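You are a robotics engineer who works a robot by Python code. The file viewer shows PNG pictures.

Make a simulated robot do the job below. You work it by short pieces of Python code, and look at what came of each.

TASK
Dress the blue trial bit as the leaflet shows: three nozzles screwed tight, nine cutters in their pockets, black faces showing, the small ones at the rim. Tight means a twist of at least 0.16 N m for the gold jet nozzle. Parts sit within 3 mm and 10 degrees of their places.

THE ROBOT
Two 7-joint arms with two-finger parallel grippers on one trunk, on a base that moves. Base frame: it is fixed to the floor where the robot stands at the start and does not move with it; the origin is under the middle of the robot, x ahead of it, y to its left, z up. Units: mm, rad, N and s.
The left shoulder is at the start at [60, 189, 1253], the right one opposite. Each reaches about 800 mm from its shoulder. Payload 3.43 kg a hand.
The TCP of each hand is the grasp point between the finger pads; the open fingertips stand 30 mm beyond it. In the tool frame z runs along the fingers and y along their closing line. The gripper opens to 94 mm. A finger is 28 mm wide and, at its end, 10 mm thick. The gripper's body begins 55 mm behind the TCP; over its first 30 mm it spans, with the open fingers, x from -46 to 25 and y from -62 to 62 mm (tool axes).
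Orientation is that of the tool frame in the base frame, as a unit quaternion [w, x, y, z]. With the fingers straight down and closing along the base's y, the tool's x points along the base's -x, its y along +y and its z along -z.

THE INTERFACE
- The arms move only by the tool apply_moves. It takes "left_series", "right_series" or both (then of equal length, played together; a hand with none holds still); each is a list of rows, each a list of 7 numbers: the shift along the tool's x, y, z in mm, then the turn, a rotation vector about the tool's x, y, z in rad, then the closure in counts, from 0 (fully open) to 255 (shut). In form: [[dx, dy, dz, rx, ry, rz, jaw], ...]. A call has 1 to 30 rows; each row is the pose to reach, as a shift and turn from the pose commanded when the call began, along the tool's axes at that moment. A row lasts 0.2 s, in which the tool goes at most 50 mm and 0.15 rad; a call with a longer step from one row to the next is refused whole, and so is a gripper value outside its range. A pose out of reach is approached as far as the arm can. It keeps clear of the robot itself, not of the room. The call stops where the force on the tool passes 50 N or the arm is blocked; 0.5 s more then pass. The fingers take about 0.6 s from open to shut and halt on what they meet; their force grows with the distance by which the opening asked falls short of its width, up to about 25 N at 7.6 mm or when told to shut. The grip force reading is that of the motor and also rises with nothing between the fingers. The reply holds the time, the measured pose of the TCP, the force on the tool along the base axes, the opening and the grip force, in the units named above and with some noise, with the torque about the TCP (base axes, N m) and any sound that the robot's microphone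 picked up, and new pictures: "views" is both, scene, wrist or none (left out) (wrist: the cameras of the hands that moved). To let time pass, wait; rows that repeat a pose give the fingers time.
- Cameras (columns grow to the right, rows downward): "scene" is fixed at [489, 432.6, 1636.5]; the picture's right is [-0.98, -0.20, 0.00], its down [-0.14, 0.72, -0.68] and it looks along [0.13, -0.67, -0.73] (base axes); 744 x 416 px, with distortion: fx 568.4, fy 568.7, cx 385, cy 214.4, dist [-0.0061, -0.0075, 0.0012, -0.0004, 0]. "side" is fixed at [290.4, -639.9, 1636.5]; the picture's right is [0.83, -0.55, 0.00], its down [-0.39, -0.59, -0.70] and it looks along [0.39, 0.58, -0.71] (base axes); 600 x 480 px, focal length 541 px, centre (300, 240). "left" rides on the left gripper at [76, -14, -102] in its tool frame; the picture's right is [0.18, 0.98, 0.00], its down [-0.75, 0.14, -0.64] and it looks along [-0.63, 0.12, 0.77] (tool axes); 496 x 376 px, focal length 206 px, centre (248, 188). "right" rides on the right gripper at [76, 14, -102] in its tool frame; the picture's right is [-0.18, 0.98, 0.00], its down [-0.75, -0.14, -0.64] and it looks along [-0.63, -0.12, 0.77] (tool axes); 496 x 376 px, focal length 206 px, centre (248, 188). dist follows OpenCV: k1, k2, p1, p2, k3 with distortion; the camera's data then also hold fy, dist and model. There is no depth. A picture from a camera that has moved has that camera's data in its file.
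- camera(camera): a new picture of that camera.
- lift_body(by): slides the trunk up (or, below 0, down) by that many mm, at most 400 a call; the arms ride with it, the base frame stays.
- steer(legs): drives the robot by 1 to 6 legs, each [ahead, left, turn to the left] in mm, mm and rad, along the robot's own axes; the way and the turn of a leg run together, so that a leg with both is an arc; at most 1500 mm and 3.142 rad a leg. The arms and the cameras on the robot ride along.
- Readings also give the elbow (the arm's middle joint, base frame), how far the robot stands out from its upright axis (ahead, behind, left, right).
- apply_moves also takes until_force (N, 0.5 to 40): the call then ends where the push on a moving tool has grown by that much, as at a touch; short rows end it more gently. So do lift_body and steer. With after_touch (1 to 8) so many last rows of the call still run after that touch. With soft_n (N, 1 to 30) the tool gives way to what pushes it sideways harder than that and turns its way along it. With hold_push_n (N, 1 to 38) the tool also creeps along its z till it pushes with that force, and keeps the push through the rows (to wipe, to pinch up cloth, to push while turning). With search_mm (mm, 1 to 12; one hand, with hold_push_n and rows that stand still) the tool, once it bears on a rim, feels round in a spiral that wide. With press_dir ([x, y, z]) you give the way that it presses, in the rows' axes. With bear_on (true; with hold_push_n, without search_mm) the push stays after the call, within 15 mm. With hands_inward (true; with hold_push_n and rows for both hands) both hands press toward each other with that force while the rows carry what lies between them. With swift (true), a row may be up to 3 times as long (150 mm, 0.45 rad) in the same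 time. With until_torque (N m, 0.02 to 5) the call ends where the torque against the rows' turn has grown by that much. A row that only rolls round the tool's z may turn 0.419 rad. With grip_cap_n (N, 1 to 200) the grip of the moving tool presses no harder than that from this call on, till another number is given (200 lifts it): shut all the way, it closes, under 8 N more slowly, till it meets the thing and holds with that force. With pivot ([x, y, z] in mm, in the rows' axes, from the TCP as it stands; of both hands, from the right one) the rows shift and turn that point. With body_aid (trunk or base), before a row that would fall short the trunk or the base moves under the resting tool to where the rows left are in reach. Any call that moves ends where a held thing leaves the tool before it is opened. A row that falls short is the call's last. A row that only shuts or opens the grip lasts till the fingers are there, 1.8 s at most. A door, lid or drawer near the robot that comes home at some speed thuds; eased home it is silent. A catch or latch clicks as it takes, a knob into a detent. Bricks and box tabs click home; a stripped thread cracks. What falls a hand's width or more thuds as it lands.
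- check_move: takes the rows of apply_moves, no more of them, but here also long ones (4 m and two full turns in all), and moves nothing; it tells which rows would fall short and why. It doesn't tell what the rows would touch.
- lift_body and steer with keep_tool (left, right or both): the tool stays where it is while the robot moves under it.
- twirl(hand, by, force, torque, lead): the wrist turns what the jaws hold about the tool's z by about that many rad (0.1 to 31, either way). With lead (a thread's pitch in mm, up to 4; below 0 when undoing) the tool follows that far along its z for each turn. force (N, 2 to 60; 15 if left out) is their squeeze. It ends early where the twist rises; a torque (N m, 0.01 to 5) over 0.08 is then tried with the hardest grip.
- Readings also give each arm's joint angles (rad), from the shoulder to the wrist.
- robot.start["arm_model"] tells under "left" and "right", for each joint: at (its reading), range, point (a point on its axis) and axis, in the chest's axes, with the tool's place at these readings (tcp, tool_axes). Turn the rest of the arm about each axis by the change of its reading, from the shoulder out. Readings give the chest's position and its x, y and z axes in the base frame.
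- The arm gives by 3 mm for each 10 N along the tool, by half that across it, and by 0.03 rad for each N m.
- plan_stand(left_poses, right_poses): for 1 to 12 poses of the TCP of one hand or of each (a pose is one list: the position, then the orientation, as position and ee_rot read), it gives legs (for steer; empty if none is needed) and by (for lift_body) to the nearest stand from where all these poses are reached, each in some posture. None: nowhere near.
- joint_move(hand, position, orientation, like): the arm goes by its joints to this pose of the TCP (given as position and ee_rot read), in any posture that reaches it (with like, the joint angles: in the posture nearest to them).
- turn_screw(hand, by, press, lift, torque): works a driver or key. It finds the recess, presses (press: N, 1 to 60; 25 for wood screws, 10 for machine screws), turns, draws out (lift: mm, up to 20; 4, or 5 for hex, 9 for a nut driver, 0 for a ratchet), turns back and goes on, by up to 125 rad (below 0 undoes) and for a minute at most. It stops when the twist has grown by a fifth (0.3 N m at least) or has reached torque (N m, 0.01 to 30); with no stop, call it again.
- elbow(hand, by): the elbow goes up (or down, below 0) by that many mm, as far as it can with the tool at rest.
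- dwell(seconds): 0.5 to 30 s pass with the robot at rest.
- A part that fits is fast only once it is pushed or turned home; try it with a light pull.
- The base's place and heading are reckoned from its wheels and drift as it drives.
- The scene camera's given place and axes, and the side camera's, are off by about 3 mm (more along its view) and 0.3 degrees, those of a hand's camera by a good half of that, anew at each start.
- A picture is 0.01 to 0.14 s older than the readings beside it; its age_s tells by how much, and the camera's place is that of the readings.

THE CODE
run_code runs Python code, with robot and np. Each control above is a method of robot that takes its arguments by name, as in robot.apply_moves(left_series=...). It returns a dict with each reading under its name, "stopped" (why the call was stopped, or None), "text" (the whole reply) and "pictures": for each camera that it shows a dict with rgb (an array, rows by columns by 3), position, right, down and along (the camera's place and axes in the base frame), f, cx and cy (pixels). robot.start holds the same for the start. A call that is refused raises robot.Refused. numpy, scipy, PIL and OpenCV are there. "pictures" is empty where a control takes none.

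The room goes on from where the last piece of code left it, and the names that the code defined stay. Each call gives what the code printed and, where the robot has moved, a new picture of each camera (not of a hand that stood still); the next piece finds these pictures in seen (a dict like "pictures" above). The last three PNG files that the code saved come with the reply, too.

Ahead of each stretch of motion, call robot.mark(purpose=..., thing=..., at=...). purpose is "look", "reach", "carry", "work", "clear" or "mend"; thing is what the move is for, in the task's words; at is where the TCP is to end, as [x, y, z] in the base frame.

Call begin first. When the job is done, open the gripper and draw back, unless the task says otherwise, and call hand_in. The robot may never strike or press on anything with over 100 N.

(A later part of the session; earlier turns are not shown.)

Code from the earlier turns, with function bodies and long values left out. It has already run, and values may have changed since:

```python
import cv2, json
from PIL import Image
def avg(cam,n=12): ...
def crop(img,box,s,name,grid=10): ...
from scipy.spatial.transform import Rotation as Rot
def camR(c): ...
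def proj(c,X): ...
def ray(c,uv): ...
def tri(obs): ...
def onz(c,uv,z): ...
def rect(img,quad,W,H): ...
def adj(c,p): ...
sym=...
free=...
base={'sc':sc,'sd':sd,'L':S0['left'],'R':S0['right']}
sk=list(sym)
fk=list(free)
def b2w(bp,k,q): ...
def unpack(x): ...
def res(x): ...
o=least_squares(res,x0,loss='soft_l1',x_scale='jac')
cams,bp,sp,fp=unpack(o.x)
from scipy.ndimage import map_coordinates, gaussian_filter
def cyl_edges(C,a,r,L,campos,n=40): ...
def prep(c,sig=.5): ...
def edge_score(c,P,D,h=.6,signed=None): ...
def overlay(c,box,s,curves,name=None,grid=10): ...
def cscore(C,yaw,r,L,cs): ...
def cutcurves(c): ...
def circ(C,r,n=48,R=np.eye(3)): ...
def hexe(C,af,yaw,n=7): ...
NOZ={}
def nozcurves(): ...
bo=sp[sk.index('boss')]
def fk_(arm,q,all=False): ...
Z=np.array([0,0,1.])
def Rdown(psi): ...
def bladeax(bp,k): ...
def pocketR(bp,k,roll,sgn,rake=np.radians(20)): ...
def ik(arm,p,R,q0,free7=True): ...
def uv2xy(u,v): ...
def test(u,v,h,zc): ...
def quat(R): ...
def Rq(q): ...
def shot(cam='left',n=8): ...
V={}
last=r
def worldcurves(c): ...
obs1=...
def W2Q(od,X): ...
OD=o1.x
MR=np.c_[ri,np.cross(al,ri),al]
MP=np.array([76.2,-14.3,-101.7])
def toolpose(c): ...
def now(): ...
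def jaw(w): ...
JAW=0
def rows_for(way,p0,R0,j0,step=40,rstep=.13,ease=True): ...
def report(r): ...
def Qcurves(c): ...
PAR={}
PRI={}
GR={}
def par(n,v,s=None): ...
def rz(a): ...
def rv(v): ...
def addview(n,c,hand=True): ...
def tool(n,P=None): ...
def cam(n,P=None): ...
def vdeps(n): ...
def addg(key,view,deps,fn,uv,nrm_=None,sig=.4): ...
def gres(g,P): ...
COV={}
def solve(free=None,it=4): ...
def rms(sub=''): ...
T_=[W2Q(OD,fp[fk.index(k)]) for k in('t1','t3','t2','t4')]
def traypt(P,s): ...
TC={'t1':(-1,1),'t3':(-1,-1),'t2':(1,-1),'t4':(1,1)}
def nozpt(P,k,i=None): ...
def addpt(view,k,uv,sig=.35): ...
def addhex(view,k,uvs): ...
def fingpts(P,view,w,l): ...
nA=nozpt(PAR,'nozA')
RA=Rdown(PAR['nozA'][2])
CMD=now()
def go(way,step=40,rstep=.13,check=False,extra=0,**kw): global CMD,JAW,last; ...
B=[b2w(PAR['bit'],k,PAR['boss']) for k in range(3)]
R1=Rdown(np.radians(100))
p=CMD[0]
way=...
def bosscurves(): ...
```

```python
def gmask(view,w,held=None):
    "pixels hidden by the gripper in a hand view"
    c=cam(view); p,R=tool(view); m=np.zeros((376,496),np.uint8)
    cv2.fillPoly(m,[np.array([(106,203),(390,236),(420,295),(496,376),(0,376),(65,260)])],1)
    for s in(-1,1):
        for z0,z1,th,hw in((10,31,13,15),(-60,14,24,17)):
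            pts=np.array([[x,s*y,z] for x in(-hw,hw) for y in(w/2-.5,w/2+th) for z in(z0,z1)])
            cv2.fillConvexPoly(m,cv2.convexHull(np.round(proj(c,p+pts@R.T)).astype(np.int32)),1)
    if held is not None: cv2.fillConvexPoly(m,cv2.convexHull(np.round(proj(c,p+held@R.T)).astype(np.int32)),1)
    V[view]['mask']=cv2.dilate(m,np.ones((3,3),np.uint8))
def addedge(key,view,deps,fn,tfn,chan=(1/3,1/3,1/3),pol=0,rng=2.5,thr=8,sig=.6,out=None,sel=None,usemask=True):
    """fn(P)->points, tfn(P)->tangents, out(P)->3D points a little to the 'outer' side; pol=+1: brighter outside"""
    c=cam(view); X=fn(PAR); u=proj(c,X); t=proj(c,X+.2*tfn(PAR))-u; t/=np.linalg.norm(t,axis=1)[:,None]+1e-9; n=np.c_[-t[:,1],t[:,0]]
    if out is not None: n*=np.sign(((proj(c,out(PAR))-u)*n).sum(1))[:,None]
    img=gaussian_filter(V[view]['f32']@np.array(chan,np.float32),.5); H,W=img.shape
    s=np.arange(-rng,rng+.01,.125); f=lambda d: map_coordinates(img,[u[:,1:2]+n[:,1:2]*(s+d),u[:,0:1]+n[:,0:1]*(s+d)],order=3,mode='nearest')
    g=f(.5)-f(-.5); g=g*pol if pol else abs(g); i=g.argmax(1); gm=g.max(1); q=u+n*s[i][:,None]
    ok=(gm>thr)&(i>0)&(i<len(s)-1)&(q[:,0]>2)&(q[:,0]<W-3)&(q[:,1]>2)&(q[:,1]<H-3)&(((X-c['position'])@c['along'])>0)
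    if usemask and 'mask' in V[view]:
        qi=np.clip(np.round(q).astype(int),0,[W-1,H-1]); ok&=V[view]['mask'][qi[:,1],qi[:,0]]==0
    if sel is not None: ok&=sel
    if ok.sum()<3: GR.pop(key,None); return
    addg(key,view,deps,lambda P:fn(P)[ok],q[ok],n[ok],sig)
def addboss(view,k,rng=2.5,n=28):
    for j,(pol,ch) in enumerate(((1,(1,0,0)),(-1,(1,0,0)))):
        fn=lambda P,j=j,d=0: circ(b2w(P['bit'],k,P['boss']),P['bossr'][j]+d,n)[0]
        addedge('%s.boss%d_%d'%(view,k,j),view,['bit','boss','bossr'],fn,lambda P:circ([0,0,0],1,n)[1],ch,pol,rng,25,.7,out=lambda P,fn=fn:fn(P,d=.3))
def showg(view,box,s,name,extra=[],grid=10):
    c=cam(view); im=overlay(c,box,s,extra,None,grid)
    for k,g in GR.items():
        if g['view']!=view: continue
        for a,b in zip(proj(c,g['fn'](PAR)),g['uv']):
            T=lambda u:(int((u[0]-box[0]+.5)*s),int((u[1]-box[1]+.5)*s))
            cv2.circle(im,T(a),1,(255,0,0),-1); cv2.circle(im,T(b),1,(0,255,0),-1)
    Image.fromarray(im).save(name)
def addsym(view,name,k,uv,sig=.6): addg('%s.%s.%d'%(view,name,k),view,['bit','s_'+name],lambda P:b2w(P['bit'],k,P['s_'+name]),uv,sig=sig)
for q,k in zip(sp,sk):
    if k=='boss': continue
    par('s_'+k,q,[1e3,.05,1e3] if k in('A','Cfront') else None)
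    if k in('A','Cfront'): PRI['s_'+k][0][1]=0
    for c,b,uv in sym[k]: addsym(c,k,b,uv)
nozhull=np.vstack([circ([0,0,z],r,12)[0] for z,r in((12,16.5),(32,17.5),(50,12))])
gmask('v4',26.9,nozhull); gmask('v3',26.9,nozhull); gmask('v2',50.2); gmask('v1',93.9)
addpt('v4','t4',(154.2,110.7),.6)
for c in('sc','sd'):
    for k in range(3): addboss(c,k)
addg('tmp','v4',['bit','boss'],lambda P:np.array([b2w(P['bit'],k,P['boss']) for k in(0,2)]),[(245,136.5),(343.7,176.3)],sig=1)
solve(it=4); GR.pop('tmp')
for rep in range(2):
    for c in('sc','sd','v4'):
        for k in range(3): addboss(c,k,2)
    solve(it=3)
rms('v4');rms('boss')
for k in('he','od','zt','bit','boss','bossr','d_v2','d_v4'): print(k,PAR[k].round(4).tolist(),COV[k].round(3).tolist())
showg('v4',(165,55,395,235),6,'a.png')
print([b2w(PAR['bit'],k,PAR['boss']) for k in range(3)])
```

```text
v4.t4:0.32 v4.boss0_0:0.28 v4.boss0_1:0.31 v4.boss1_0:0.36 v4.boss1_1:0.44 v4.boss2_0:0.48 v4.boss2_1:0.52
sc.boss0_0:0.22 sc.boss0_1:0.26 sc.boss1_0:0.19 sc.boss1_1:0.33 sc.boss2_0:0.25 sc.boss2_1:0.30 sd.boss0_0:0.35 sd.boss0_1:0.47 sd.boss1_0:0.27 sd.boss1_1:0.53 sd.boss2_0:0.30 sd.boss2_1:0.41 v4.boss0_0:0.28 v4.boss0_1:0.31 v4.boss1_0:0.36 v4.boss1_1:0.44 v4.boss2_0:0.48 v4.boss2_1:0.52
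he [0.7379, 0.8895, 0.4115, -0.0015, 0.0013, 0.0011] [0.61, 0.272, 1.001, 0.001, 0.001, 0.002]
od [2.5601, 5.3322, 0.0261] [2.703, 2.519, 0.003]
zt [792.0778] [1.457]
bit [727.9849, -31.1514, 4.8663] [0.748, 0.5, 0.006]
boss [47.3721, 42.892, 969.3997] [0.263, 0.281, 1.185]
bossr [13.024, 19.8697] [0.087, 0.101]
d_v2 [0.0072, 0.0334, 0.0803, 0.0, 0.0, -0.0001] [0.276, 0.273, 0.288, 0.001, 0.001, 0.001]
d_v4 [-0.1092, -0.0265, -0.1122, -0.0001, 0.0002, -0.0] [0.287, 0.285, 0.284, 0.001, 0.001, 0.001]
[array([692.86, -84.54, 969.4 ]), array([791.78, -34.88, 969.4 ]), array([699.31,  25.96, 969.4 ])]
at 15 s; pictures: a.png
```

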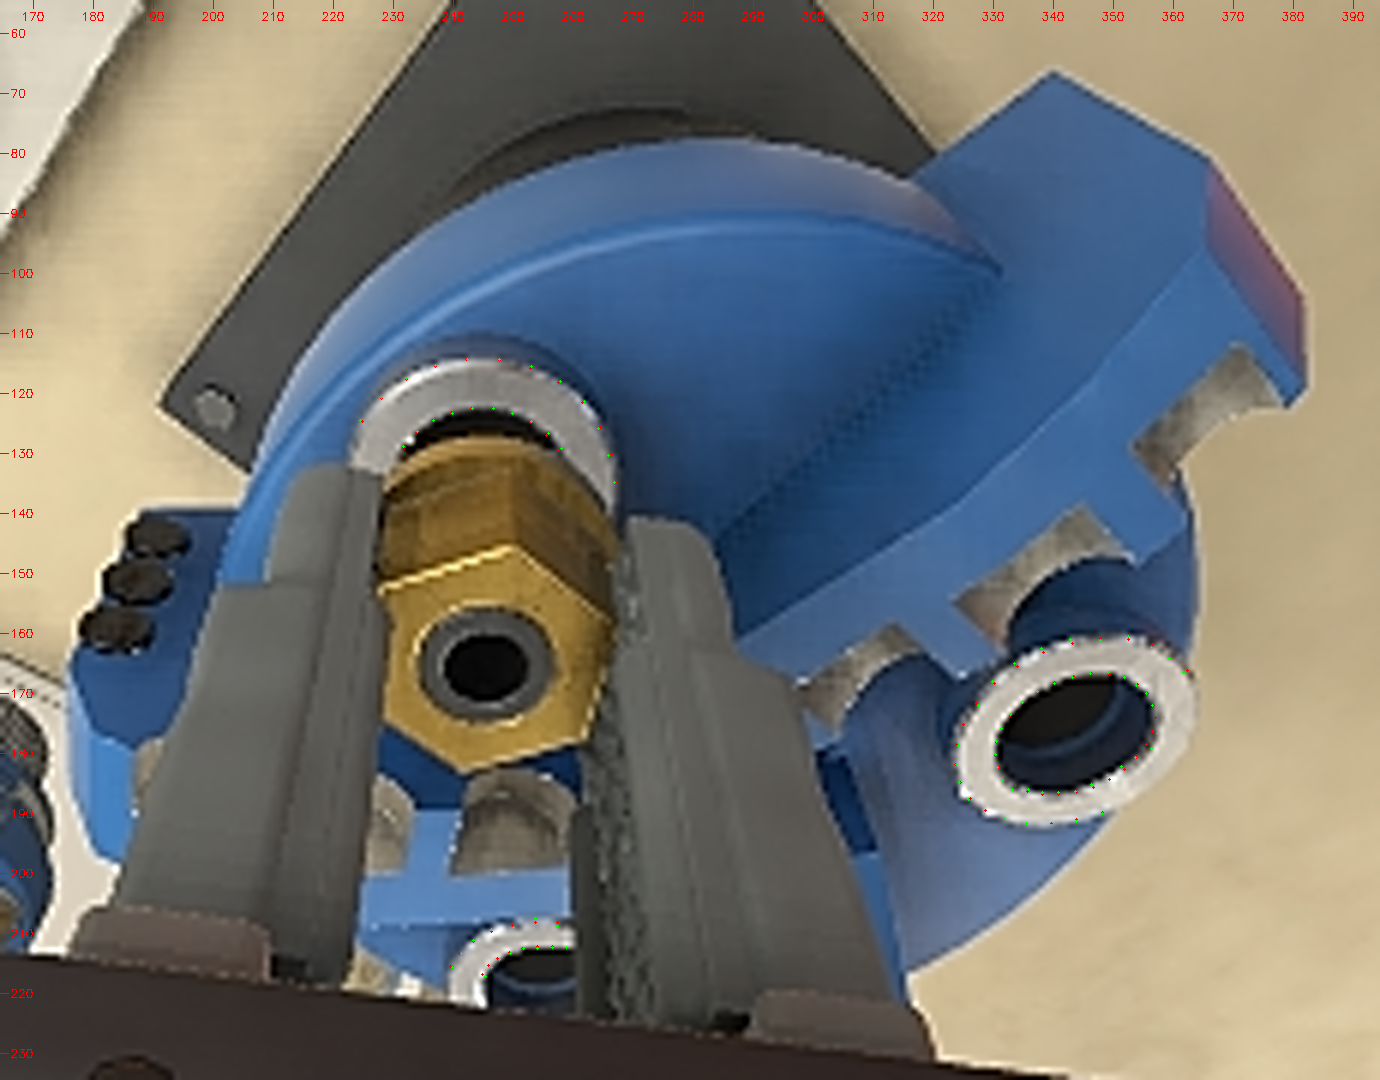

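```python
par('ringr',7.5,1)
def addring(key,view,deps,Cf,Rf=lambda P:np.eye(3),n=24,rng=2.5,usemask=True):
    fn=lambda P,d=0: circ(Cf(P),P['ringr'][0]+d,n,Rf(P))[0]
    addedge(key,view,deps+['ringr'],fn,lambda P:circ([0,0,0],1,n,Rf(P))[1],(1,0,-1),1,rng,12,.6,out=lambda P:fn(P,.3),usemask=usemask)
def addheld(view,h):
    addring(view+'.'+h,view,[h],lambda P:tool(view,P)[0]+tool(view,P)[1]@P[h],lambda P:tool(view,P)[1],usemask=False)
def addnoz(view,k): addring(view+'.ring'+k,view,[k,'zt','nsh'],lambda P:nozpt(P,k))
par('hA',[0,0,12.9],[3,.15,3])
for rep in range(2):
    for k in NOZ: addnoz('v2',k)
    for k in('nozB','nozC'): addnoz('v3',k)
    addheld('v4','hA'); addheld('v3','hA')
    addring('v3.A','v3',['hA','zt','nsh'],lambda P:np.r_[(tool('v3',P)[0]+tool('v3',P)[1]@P['hA'])[:2],P['zt'][0]+P['nsh'][1]],usemask=False)
    solve(it=3)
rms('v3');rms('v2')
for k in('he','zt','nsh','bit','boss','hA','ringr','d_v2','d_v3','d_v4'): print(k,PAR[k].round(4).tolist(),COV[k].round(3).tolist())
B=[b2w(PAR['bit'],k,PAR['boss']) for k in range(3)]; print(B, now()[0]-CMD[0])
```

```text
v3.ringnozB:0.20 v3.ringnozC:0.16 v3.hA:0.16 v3.A:0.13
v2.t3:0.28 v2.t4:0.08 v2.ring1:0.79 v2.hexnozA:0.26 v2.hexnozC:0.28 v2.hexnozB:0.21 v2.f:0.14 v2.ringnozA:0.14 v2.ringnozB:0.30 v2.ringnozC:0.14
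he [0.4224, 1.148, 0.7538, -0.0007, 0.0019, 0.0015] [0.534, 0.234, 0.888, 0.001, 0.001, 0.002]
zt [790.3679] [1.242]
nsh [26.8326, 36.747] [0.17, 0.616]
bit [728.5903, -30.714, 4.866] [0.677, 0.448, 0.005]
boss [47.5055, 43.0121, 968.2733] [0.261, 0.279, 1.028]
hA [-0.2664, -0.0673, 15.3758] [0.605, 0.12, 1.025]
ringr [7.9264] [0.043]
d_v2 [-0.341, -0.0954, -0.5528, -0.0004, 0.0003, 0.0001] [0.23, 0.218, 0.241, 0.001, 0.001, 0.001]
d_v3 [0.3544, 0.1075, 0.6605, 0.0004, -0.0003, -0.0002] [0.245, 0.234, 0.25, 0.001, 0.001, 0.001]
d_v4 [-0.1081, -0.0011, -0.1697, -0.0001, 0.0002, -0.0] [0.286, 0.283, 0.283, 0.001, 0.001, 0.001]
[array([693.35, -84.24, 968.27]), array([792.56, -34.47, 968.27]), array([699.85,  26.57, 968.27])] [0.11 0.98 1.27]
at 15 s; pictures: none, as the robot has not moved
```

```python
PRI['d_v2'][1][:]=[1,1,1.5,.002,.002,.002]; solve(it=3)
B=[b2w(PAR['bit'],k,PAR['boss']) for k in range(3)]; print(B,PAR['hA'])
tgt=B[0]-R1@np.r_[PAR['hA'][:2],0]-[0,.5,0]
go([(tgt+[0,0,56],R1,255),(tgt+[0,0,36],R1,255)],step=4,until_force=5,ease=False) if False else None
go([(tgt+[0,0,57],R1,255),(tgt+[0,0,36],R1,255)],step=4,until_force=5)
addview('v5',shot()); crop(V['v5']['f32'],(185,90,315,210),8,'a.png',5)
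c=shot('side'); crop(c['f32'],(290,190,355,255),12,'b.png',5);
```

```text
[array([693.38, -84.22, 967.99]), array([792.68, -34.48, 967.99]), array([699.96,  26.65, 967.99])] [-0.37 -0.06 15.53]
stop: stopped in row 8 (left hand): the force on the tool changed by as much as was asked; the commanded pose now lies on the row's line, as far along as the tool got | p [ 692.46  -83.67 1017.72] psi 100.1 z [0.005, -0.0, -1.0] w 26.9 gf 25.0 F [0.2, -0.2, 0.4] T [0.01, 0.07, -0.02] q [0.979, 0.641, 0.714, 1.915, 0.01, -0.133, 0.368] chest z 1367.1
    left joints allow a turn about the tool's z of: [6.109, -5.411]
    stopped in row 8 (left hand): the force on the tool changed by as much as was asked; the commanded pose now lies on the row's line, as far along as the tool got
at 17 s; pictures: scene, left, side, a.png, b.png
```

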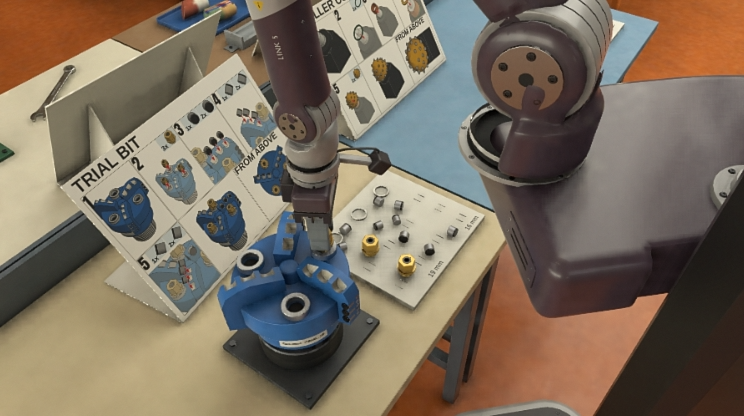

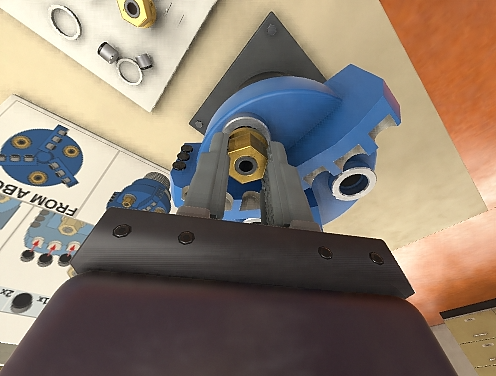

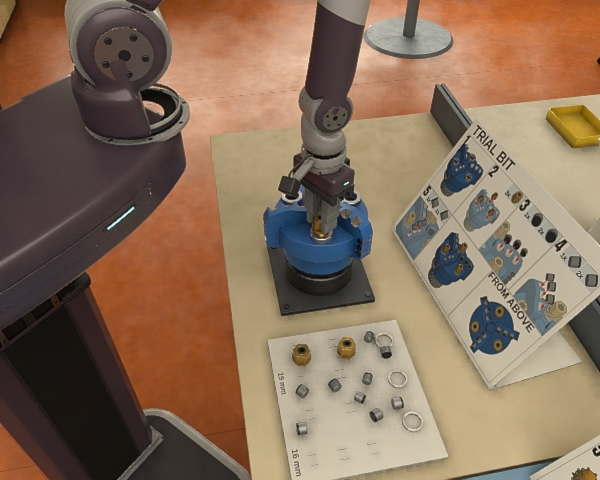

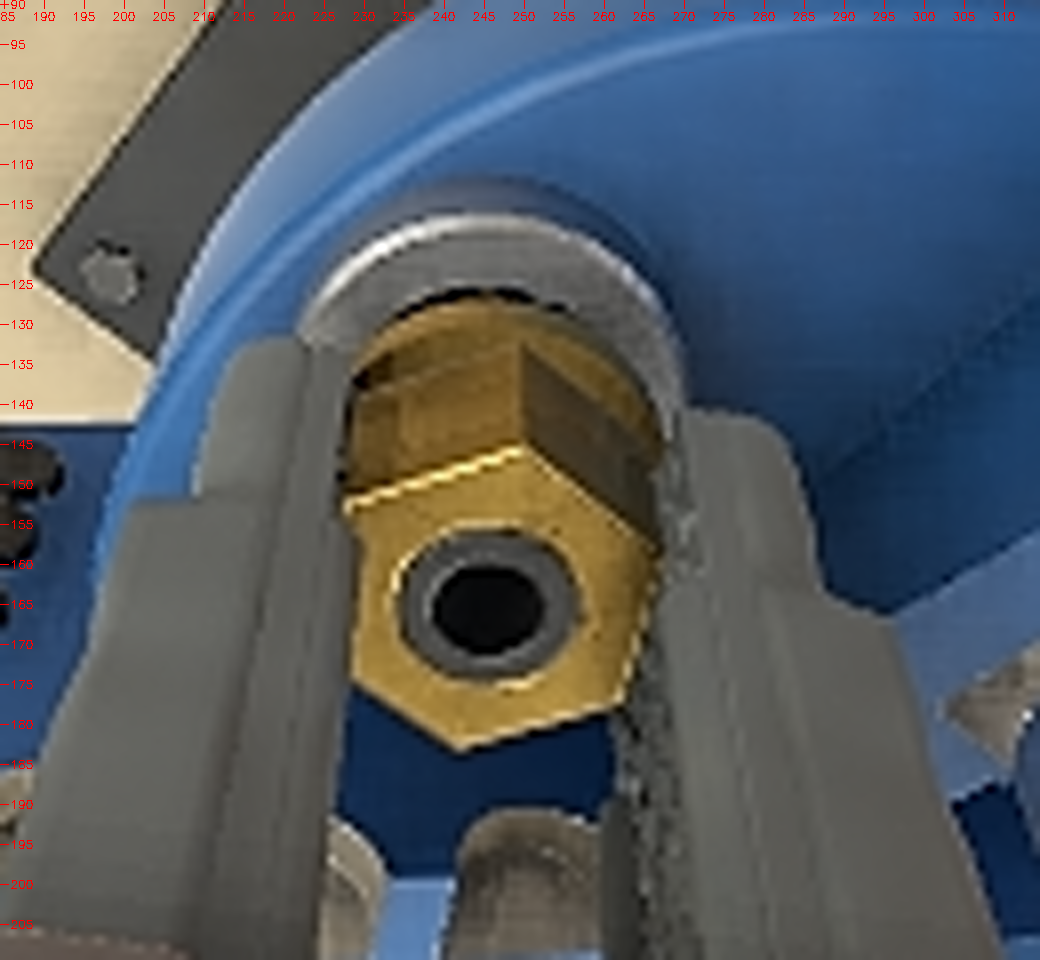

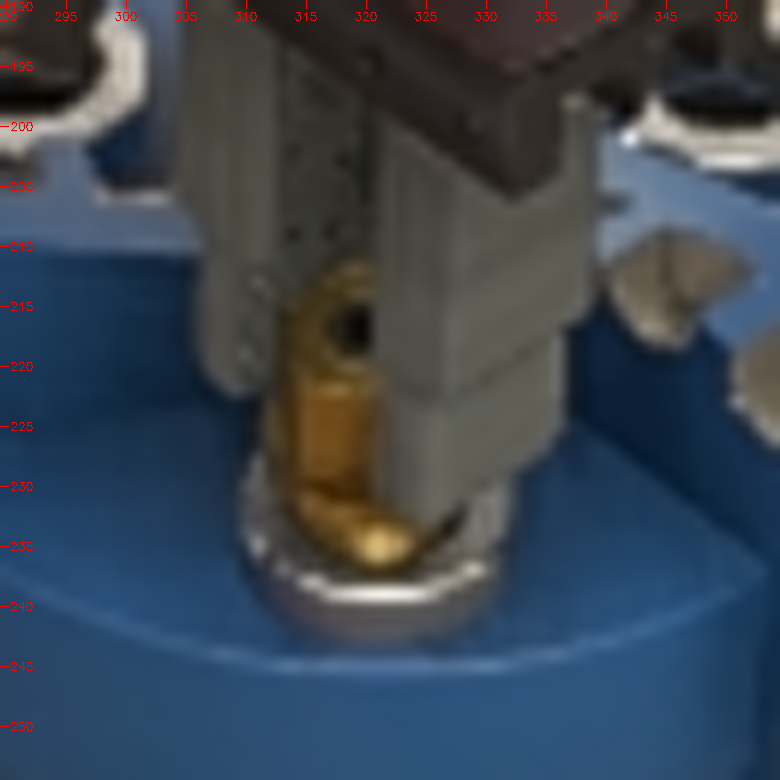

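```python
gmask('v5',26.9,nozhull)
for rep in range(2):
    for k in range(3): addboss('v5',k,2)
    addheld('v5','hA'); addnoz('v5','nozB'); solve(it=3)
rms('v5')
for k in('he','zt','nsh','bit','boss','hA','d_v4','d_v5'): print(k,PAR[k].round(4).tolist(),COV[k].round(3).tolist())
B=[b2w(PAR['bit'],k,PAR['boss']) for k in range(3)]; p,R=tool('v5'); top=p+R@PAR['hA']; print(B[0],top,top+R[:,2]*36.7)
V['sd5']=dict(c,fix='sd'); 
ex=[(circ(top,7.9)[0],(255,0,0)),(hexe(top,26.9,np.radians(100))[0],(255,255,0)),(circ(top-[0,0,22],16.5)[0],(0,255,255)),(circ(top-[0,0,34],12)[0],(0,255,0)),(circ(B[0],13)[0],(255,0,255))]
for s in(-1,1): ex.append((p+np.array([[x,s*y,30] for x in np.linspace(-14,14,15) for y in(14,24)])@R.T,(255,255,255)))
overlay(cam('sd5'),(295,200,350,250),16,ex,'a.png',5)
overlay(cam('v4'),(315,150,375,200),16,[(circ(B[2]-[0,0,d],r)[0],col) for d,r,col in((6,13,(255,0,0)),(6,11,(0,255,0)))],'b.png',5)
overlay(cam('v2'),(380,35,470,110),11,[(circ(nozpt(PAR,'nozC')-[0,0,d],r)[0],col) for d,r,col in((20,17,(255,0,0)),(23,17,(0,255,0)),(36.7,12,(0,0,255)))],'c.png',5);
```

```text
v5.boss0_0:0.31 v5.boss0_1:0.37 v5.boss1_1:0.72 v5.boss2_0:0.58 v5.boss2_1:0.65 v5.hA:0.14 v5.ringnozB:0.38
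he [-0.0919, 1.2014, 1.2919, -0.0014, 0.003, 0.003] [0.5, 0.234, 0.823, 0.001, 0.001, 0.002]
zt [789.2375] [1.258]
nsh [26.7884, 37.0109] [0.168, 0.609]
bit [728.4015, -30.8109, 4.8657] [0.611, 0.386, 0.005]
boss [47.4978, 43.0732, 967.811] [0.261, 0.278, 0.994]
hA [-0.6106, -0.0468, 15.9386] [0.595, 0.119, 1.008]
d_v4 [-0.5726, -0.0776, -0.2085, -0.0001, 0.0003, 0.0002] [0.228, 0.235, 0.255, 0.001, 0.001, 0.001]
d_v5 [0.4517, 0.1546, -0.0666, 0.0002, 0.0001, -0.0003] [0.226, 0.232, 0.248, 0.001, 0.001, 0.001]
[693.09 -84.33 967.81] [ 693.59  -83.46 1001.71] [693.75 -83.47 965.01]
at 17 s; pictures: a.png, b.png, c.png
```

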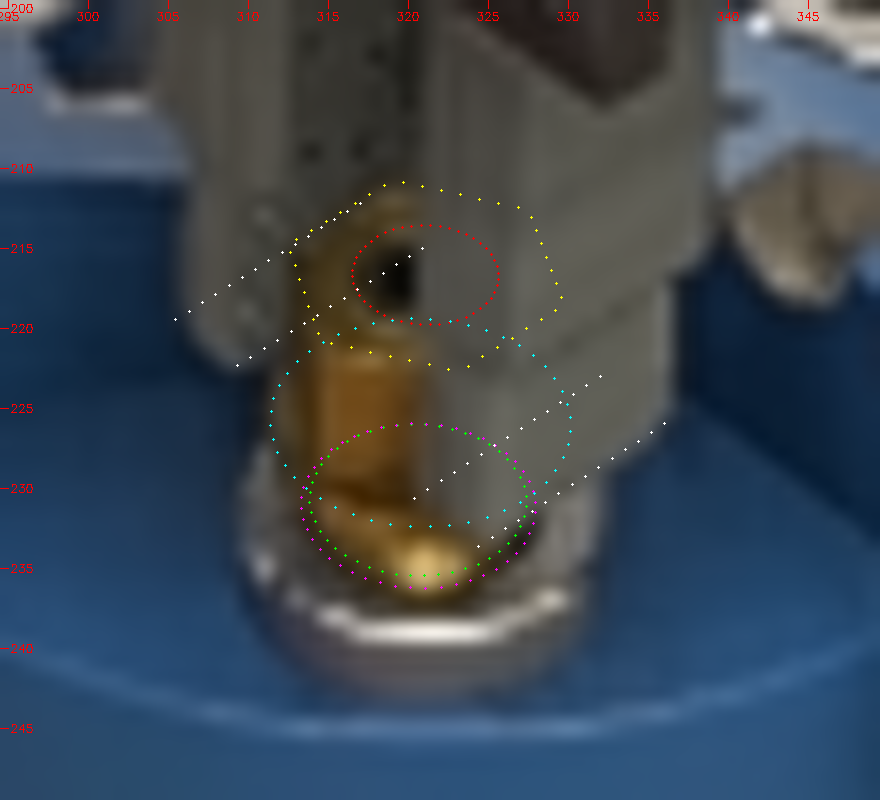

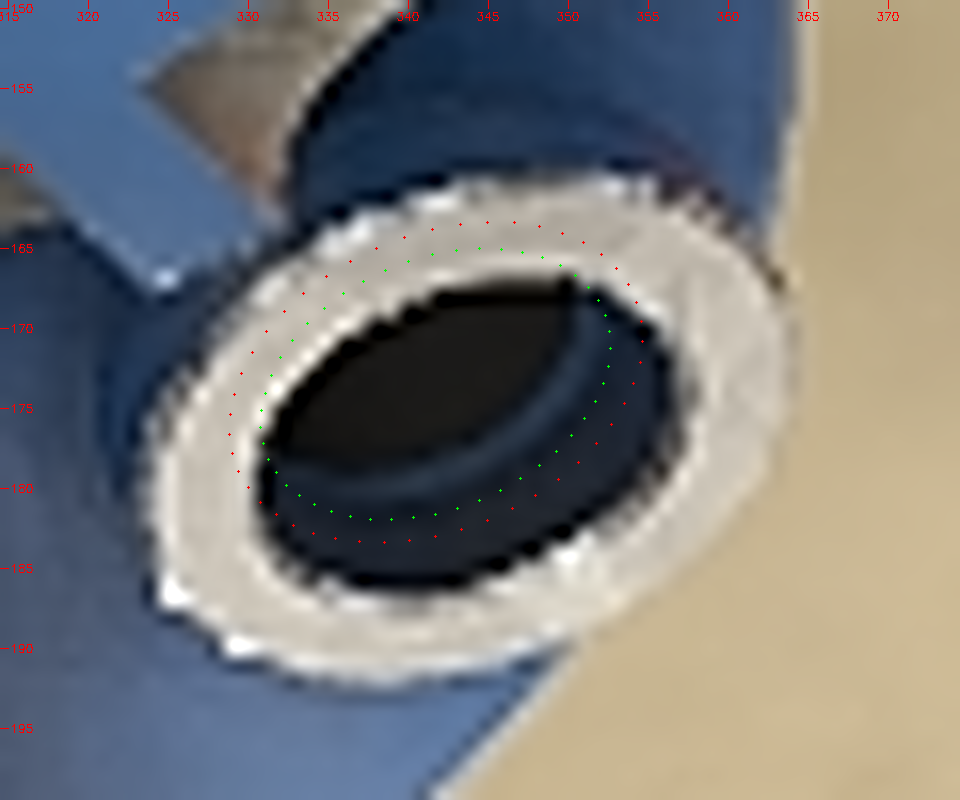

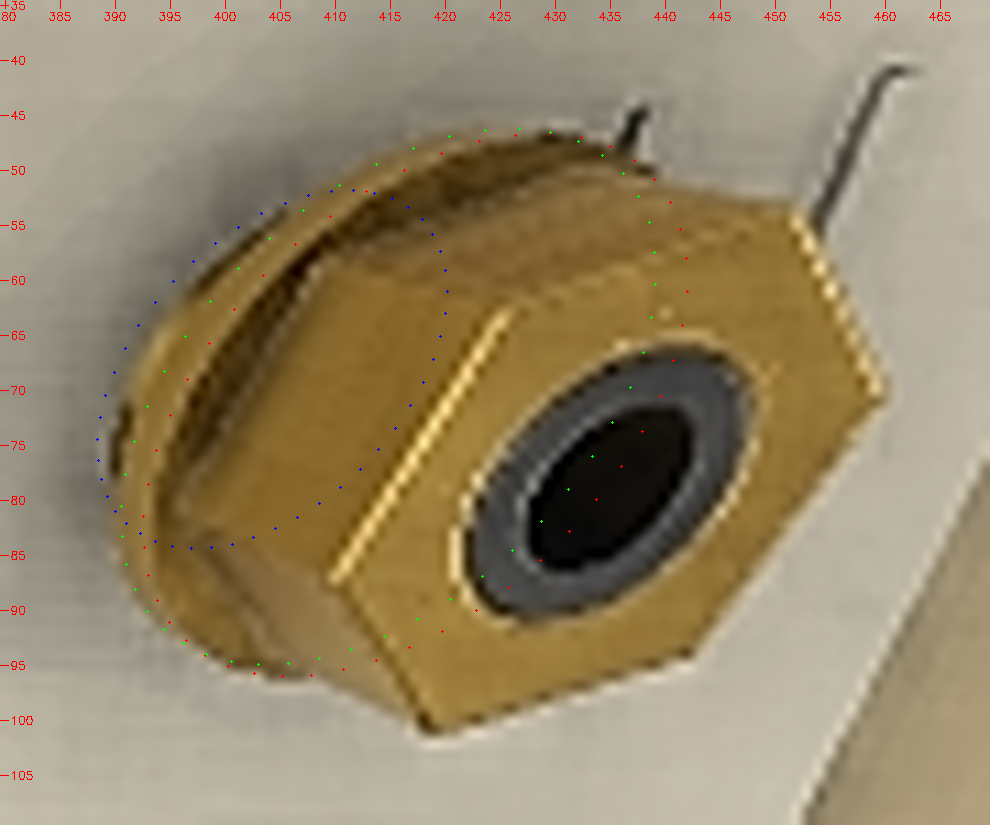

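```python
robot.mark(purpose='work',thing='gold jet nozzle',at=list(map(float,B[0]+[0,0,41])))
rows=[[0,0,0,0,0,a,255] for a in (0.1,0.35,0.65,0.95,1.25,1.55,1.85,2.15,2.45,2.62,2.62)]
last=r=robot.apply_moves(left_series=rows,hold_push_n=4,until_torque=0.15); report(r); CMD=now()
addview('v6',shot()); crop(V['v6']['f32'],(130,60,370,240),5,'a.png',10);
```

```text
stop: None | p [ 693.3   -84.94 1013.91] psi -50.2 z [0.002, -0.002, -1.0] w 26.9 gf 25.2 F [4.0, -0.8, 2.3] T [0.01, 0.02, 0.04] q [0.984, 0.611, 0.784, 1.854, -0.017, -0.11, -2.231] chest z 1366.9
    left joints allow a turn about the tool's z of: [3.491, -6.283]
at 20 s; pictures: scene, left, side, a.png
```

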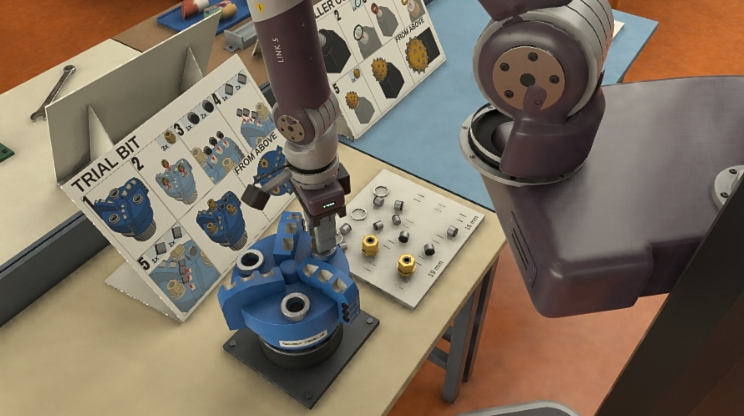

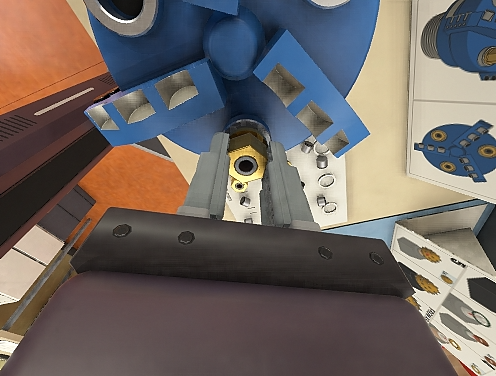

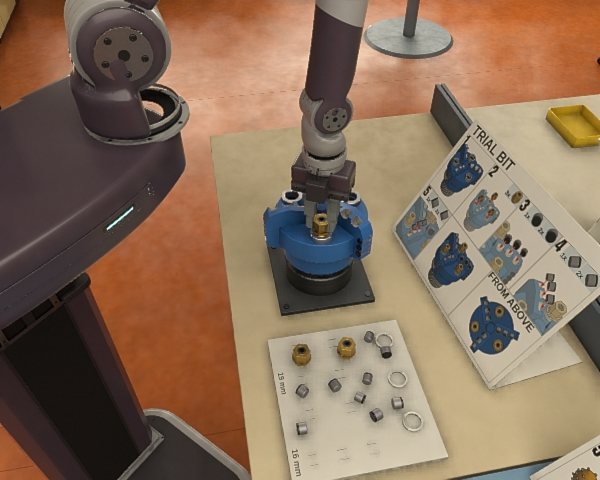

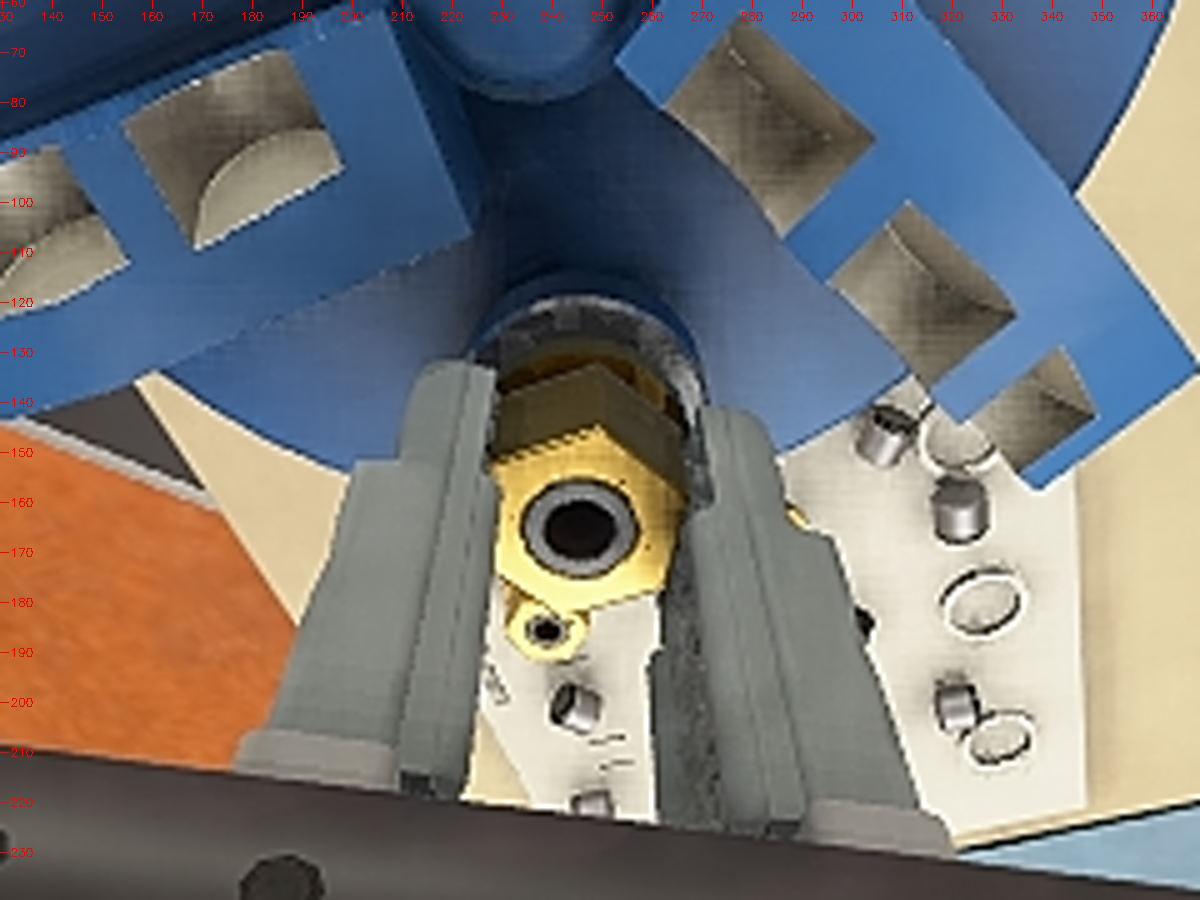

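```python
last=r=robot.twirl(hand='left',by=22,force=15,torque=0.24,lead=2.5); report(r); CMD=now(); print(r['time_s'])
addview('v7',shot()); crop(V['v7']['f32'],(130,60,370,240),5,'a.png',10);
c=shot('side'); crop(c['f32'],(290,190,355,255),12,'b.png',5);
```

```text
stop: the twist at the wrist rose to the torque asked for | p [ 692.72  -84.77 1011.52] psi 91.4 z [0.009, 0.003, -1.0] w 41.3 gf 0.0 F [0.0, -0.7, -0.7] T [-0.03, -0.02, 0.02] q [0.976, 0.394, 1.131, 1.609, 0.815, -0.005, -0.585] chest z 1366.9
    fingers rolled: 16.79
    strokes: 9
    stopped: the twist at the wrist rose to the torque asked for
96.1
at 96 s; pictures: scene, left, side, a.png, b.png
```

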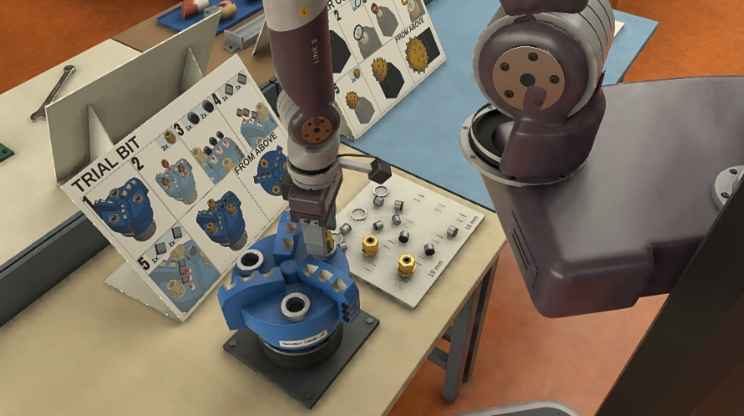

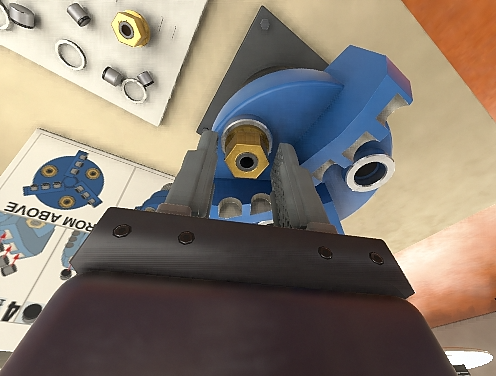

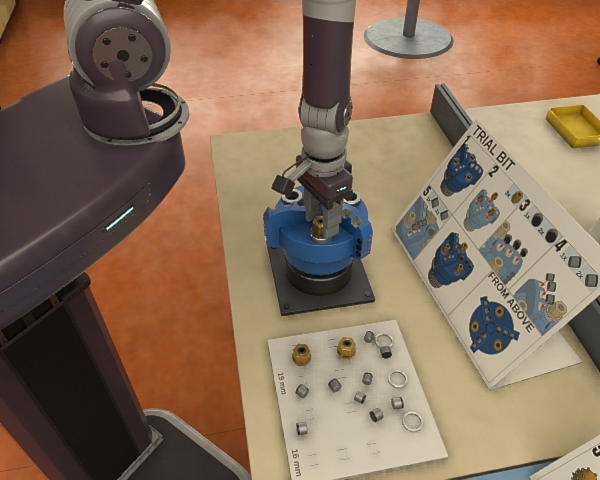

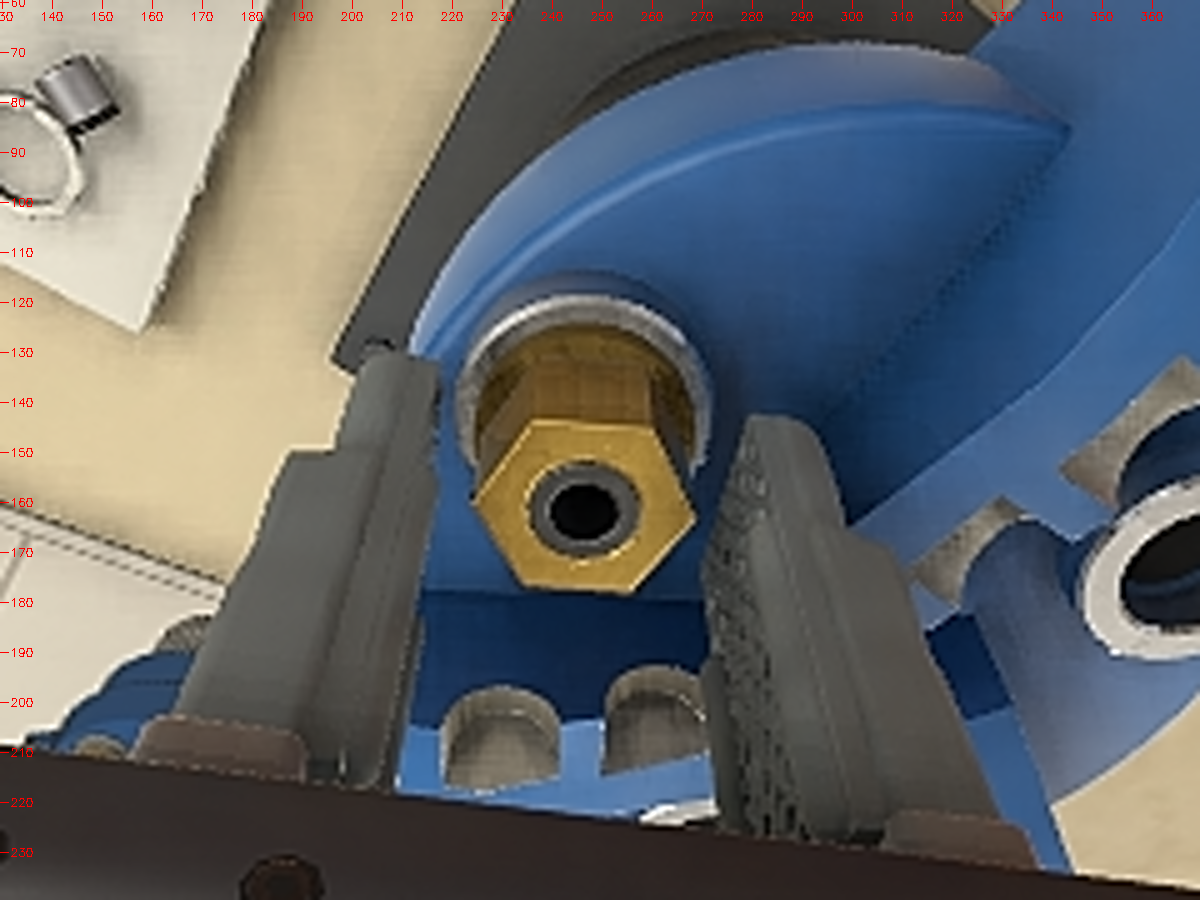

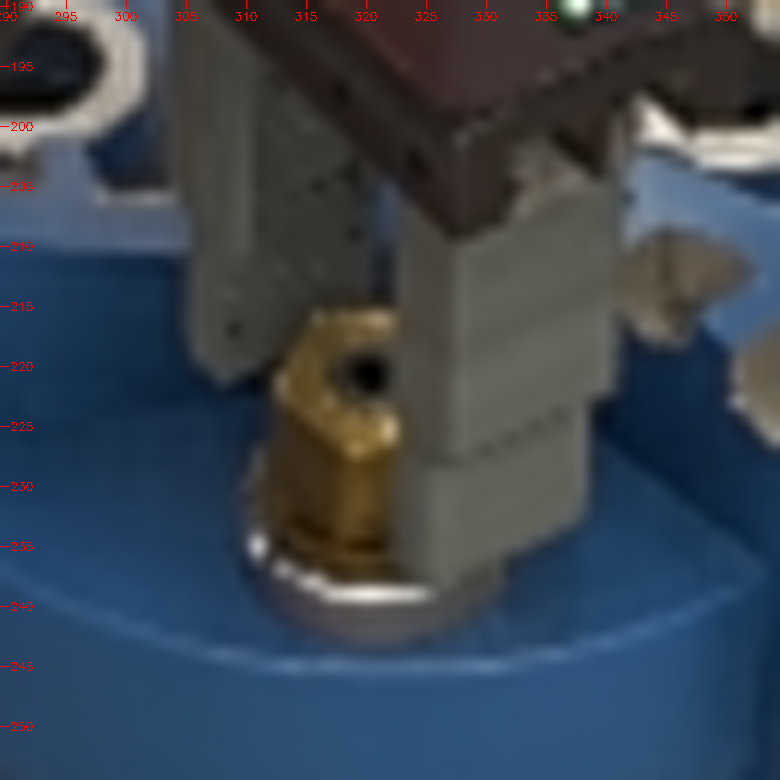

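```python
gmask('v6',26.9,nozhull); gmask('v7',41.3,nozhull+[0,0,3])
par('seat0',[24.],10)
def addseat(view,k,**kw): addring('%s.seat%d'%(view,k),view,['bit','boss','seat%d'%k],lambda P:b2w(P['bit'],k,P['boss'])+Z*P['seat%d'%k][0],**kw)
for rep in range(3):
    for k in(1,2): addboss('v7',k,2); addboss('v6',k,2.5)
    gmask('v7',41.3); addboss('v7',0,1.5); GR.pop('v7.boss0_0',None)
    addseat('v7',0); addnoz('v7','nozB'); addnoz('v6','nozB');addheld('v6','hA'); solve(it=2)
rms('v6');rms('v7')
for k in('he','zt','nsh','bit','boss','hA','seat0','d_v4','d_v5','d_v6','d_v7'): print(k,PAR[k].round(4).tolist(),COV[k].round(3).tolist())
ex=[(b2w(PAR['bit'],k,PAR[n])[None],(255,255,0)) for k in range(3) for n in PAR if n.startswith('s_')]
showg('v6',(70,0,240,160),8,'a.png',ex,5); showg('v6',(235,0,385,170),8,'b.png',ex,5); showg('v7',(200,40,425,230),6,'c.png',ex,5)
```

```text
v6.boss2_0:0.20 v6.boss2_1:0.97 v6.hA:0.32 v6.boss1_1:1.20
v7.boss2_0:0.64 v7.boss2_1:0.70 v7.boss0_1:0.42 v7.seat0:0.17 v7.ringnozB:0.49
he [0.0194, 1.2985, 0.9209, -0.0004, 0.0036, 0.0044] [0.288, 0.22, 0.556, 0.001, 0.001, 0.001]
zt [789.5612] [0.879]
nsh [26.7578, 36.9813] [0.164, 0.601]
bit [727.9635, -31.2858, 4.8651] [0.238, 0.229, 0.005]
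boss [47.4573, 43.0506, 968.0401] [0.25, 0.27, 0.553]
hA [-0.3859, -0.1634, 15.6665] [0.312, 0.106, 0.649]
seat0 [25.249] [0.313]
d_v4 [-0.8071, -0.2167, -0.3299, -0.0002, 0.0004, 0.0002] [0.201, 0.205, 0.24, 0.001, 0.001, 0.001]
d_v5 [0.2637, 0.0549, -0.278, 0.0003, -0.0, -0.0] [0.193, 0.2, 0.216, 0.001, 0.001, 0.001]
d_v6 [-0.2135, 0.4715, 0.0993, 0.0002, 0.0001, 0.0001] [0.278, 0.243, 0.28, 0.001, 0.001, 0.001]
d_v7 [0.5985, -0.1987, 0.2858, -0.0002, 0.0002, -0.0005] [0.194, 0.184, 0.21, 0.001, 0.001, 0.001]
at 96 s; pictures: a.png, b.png, c.png
```

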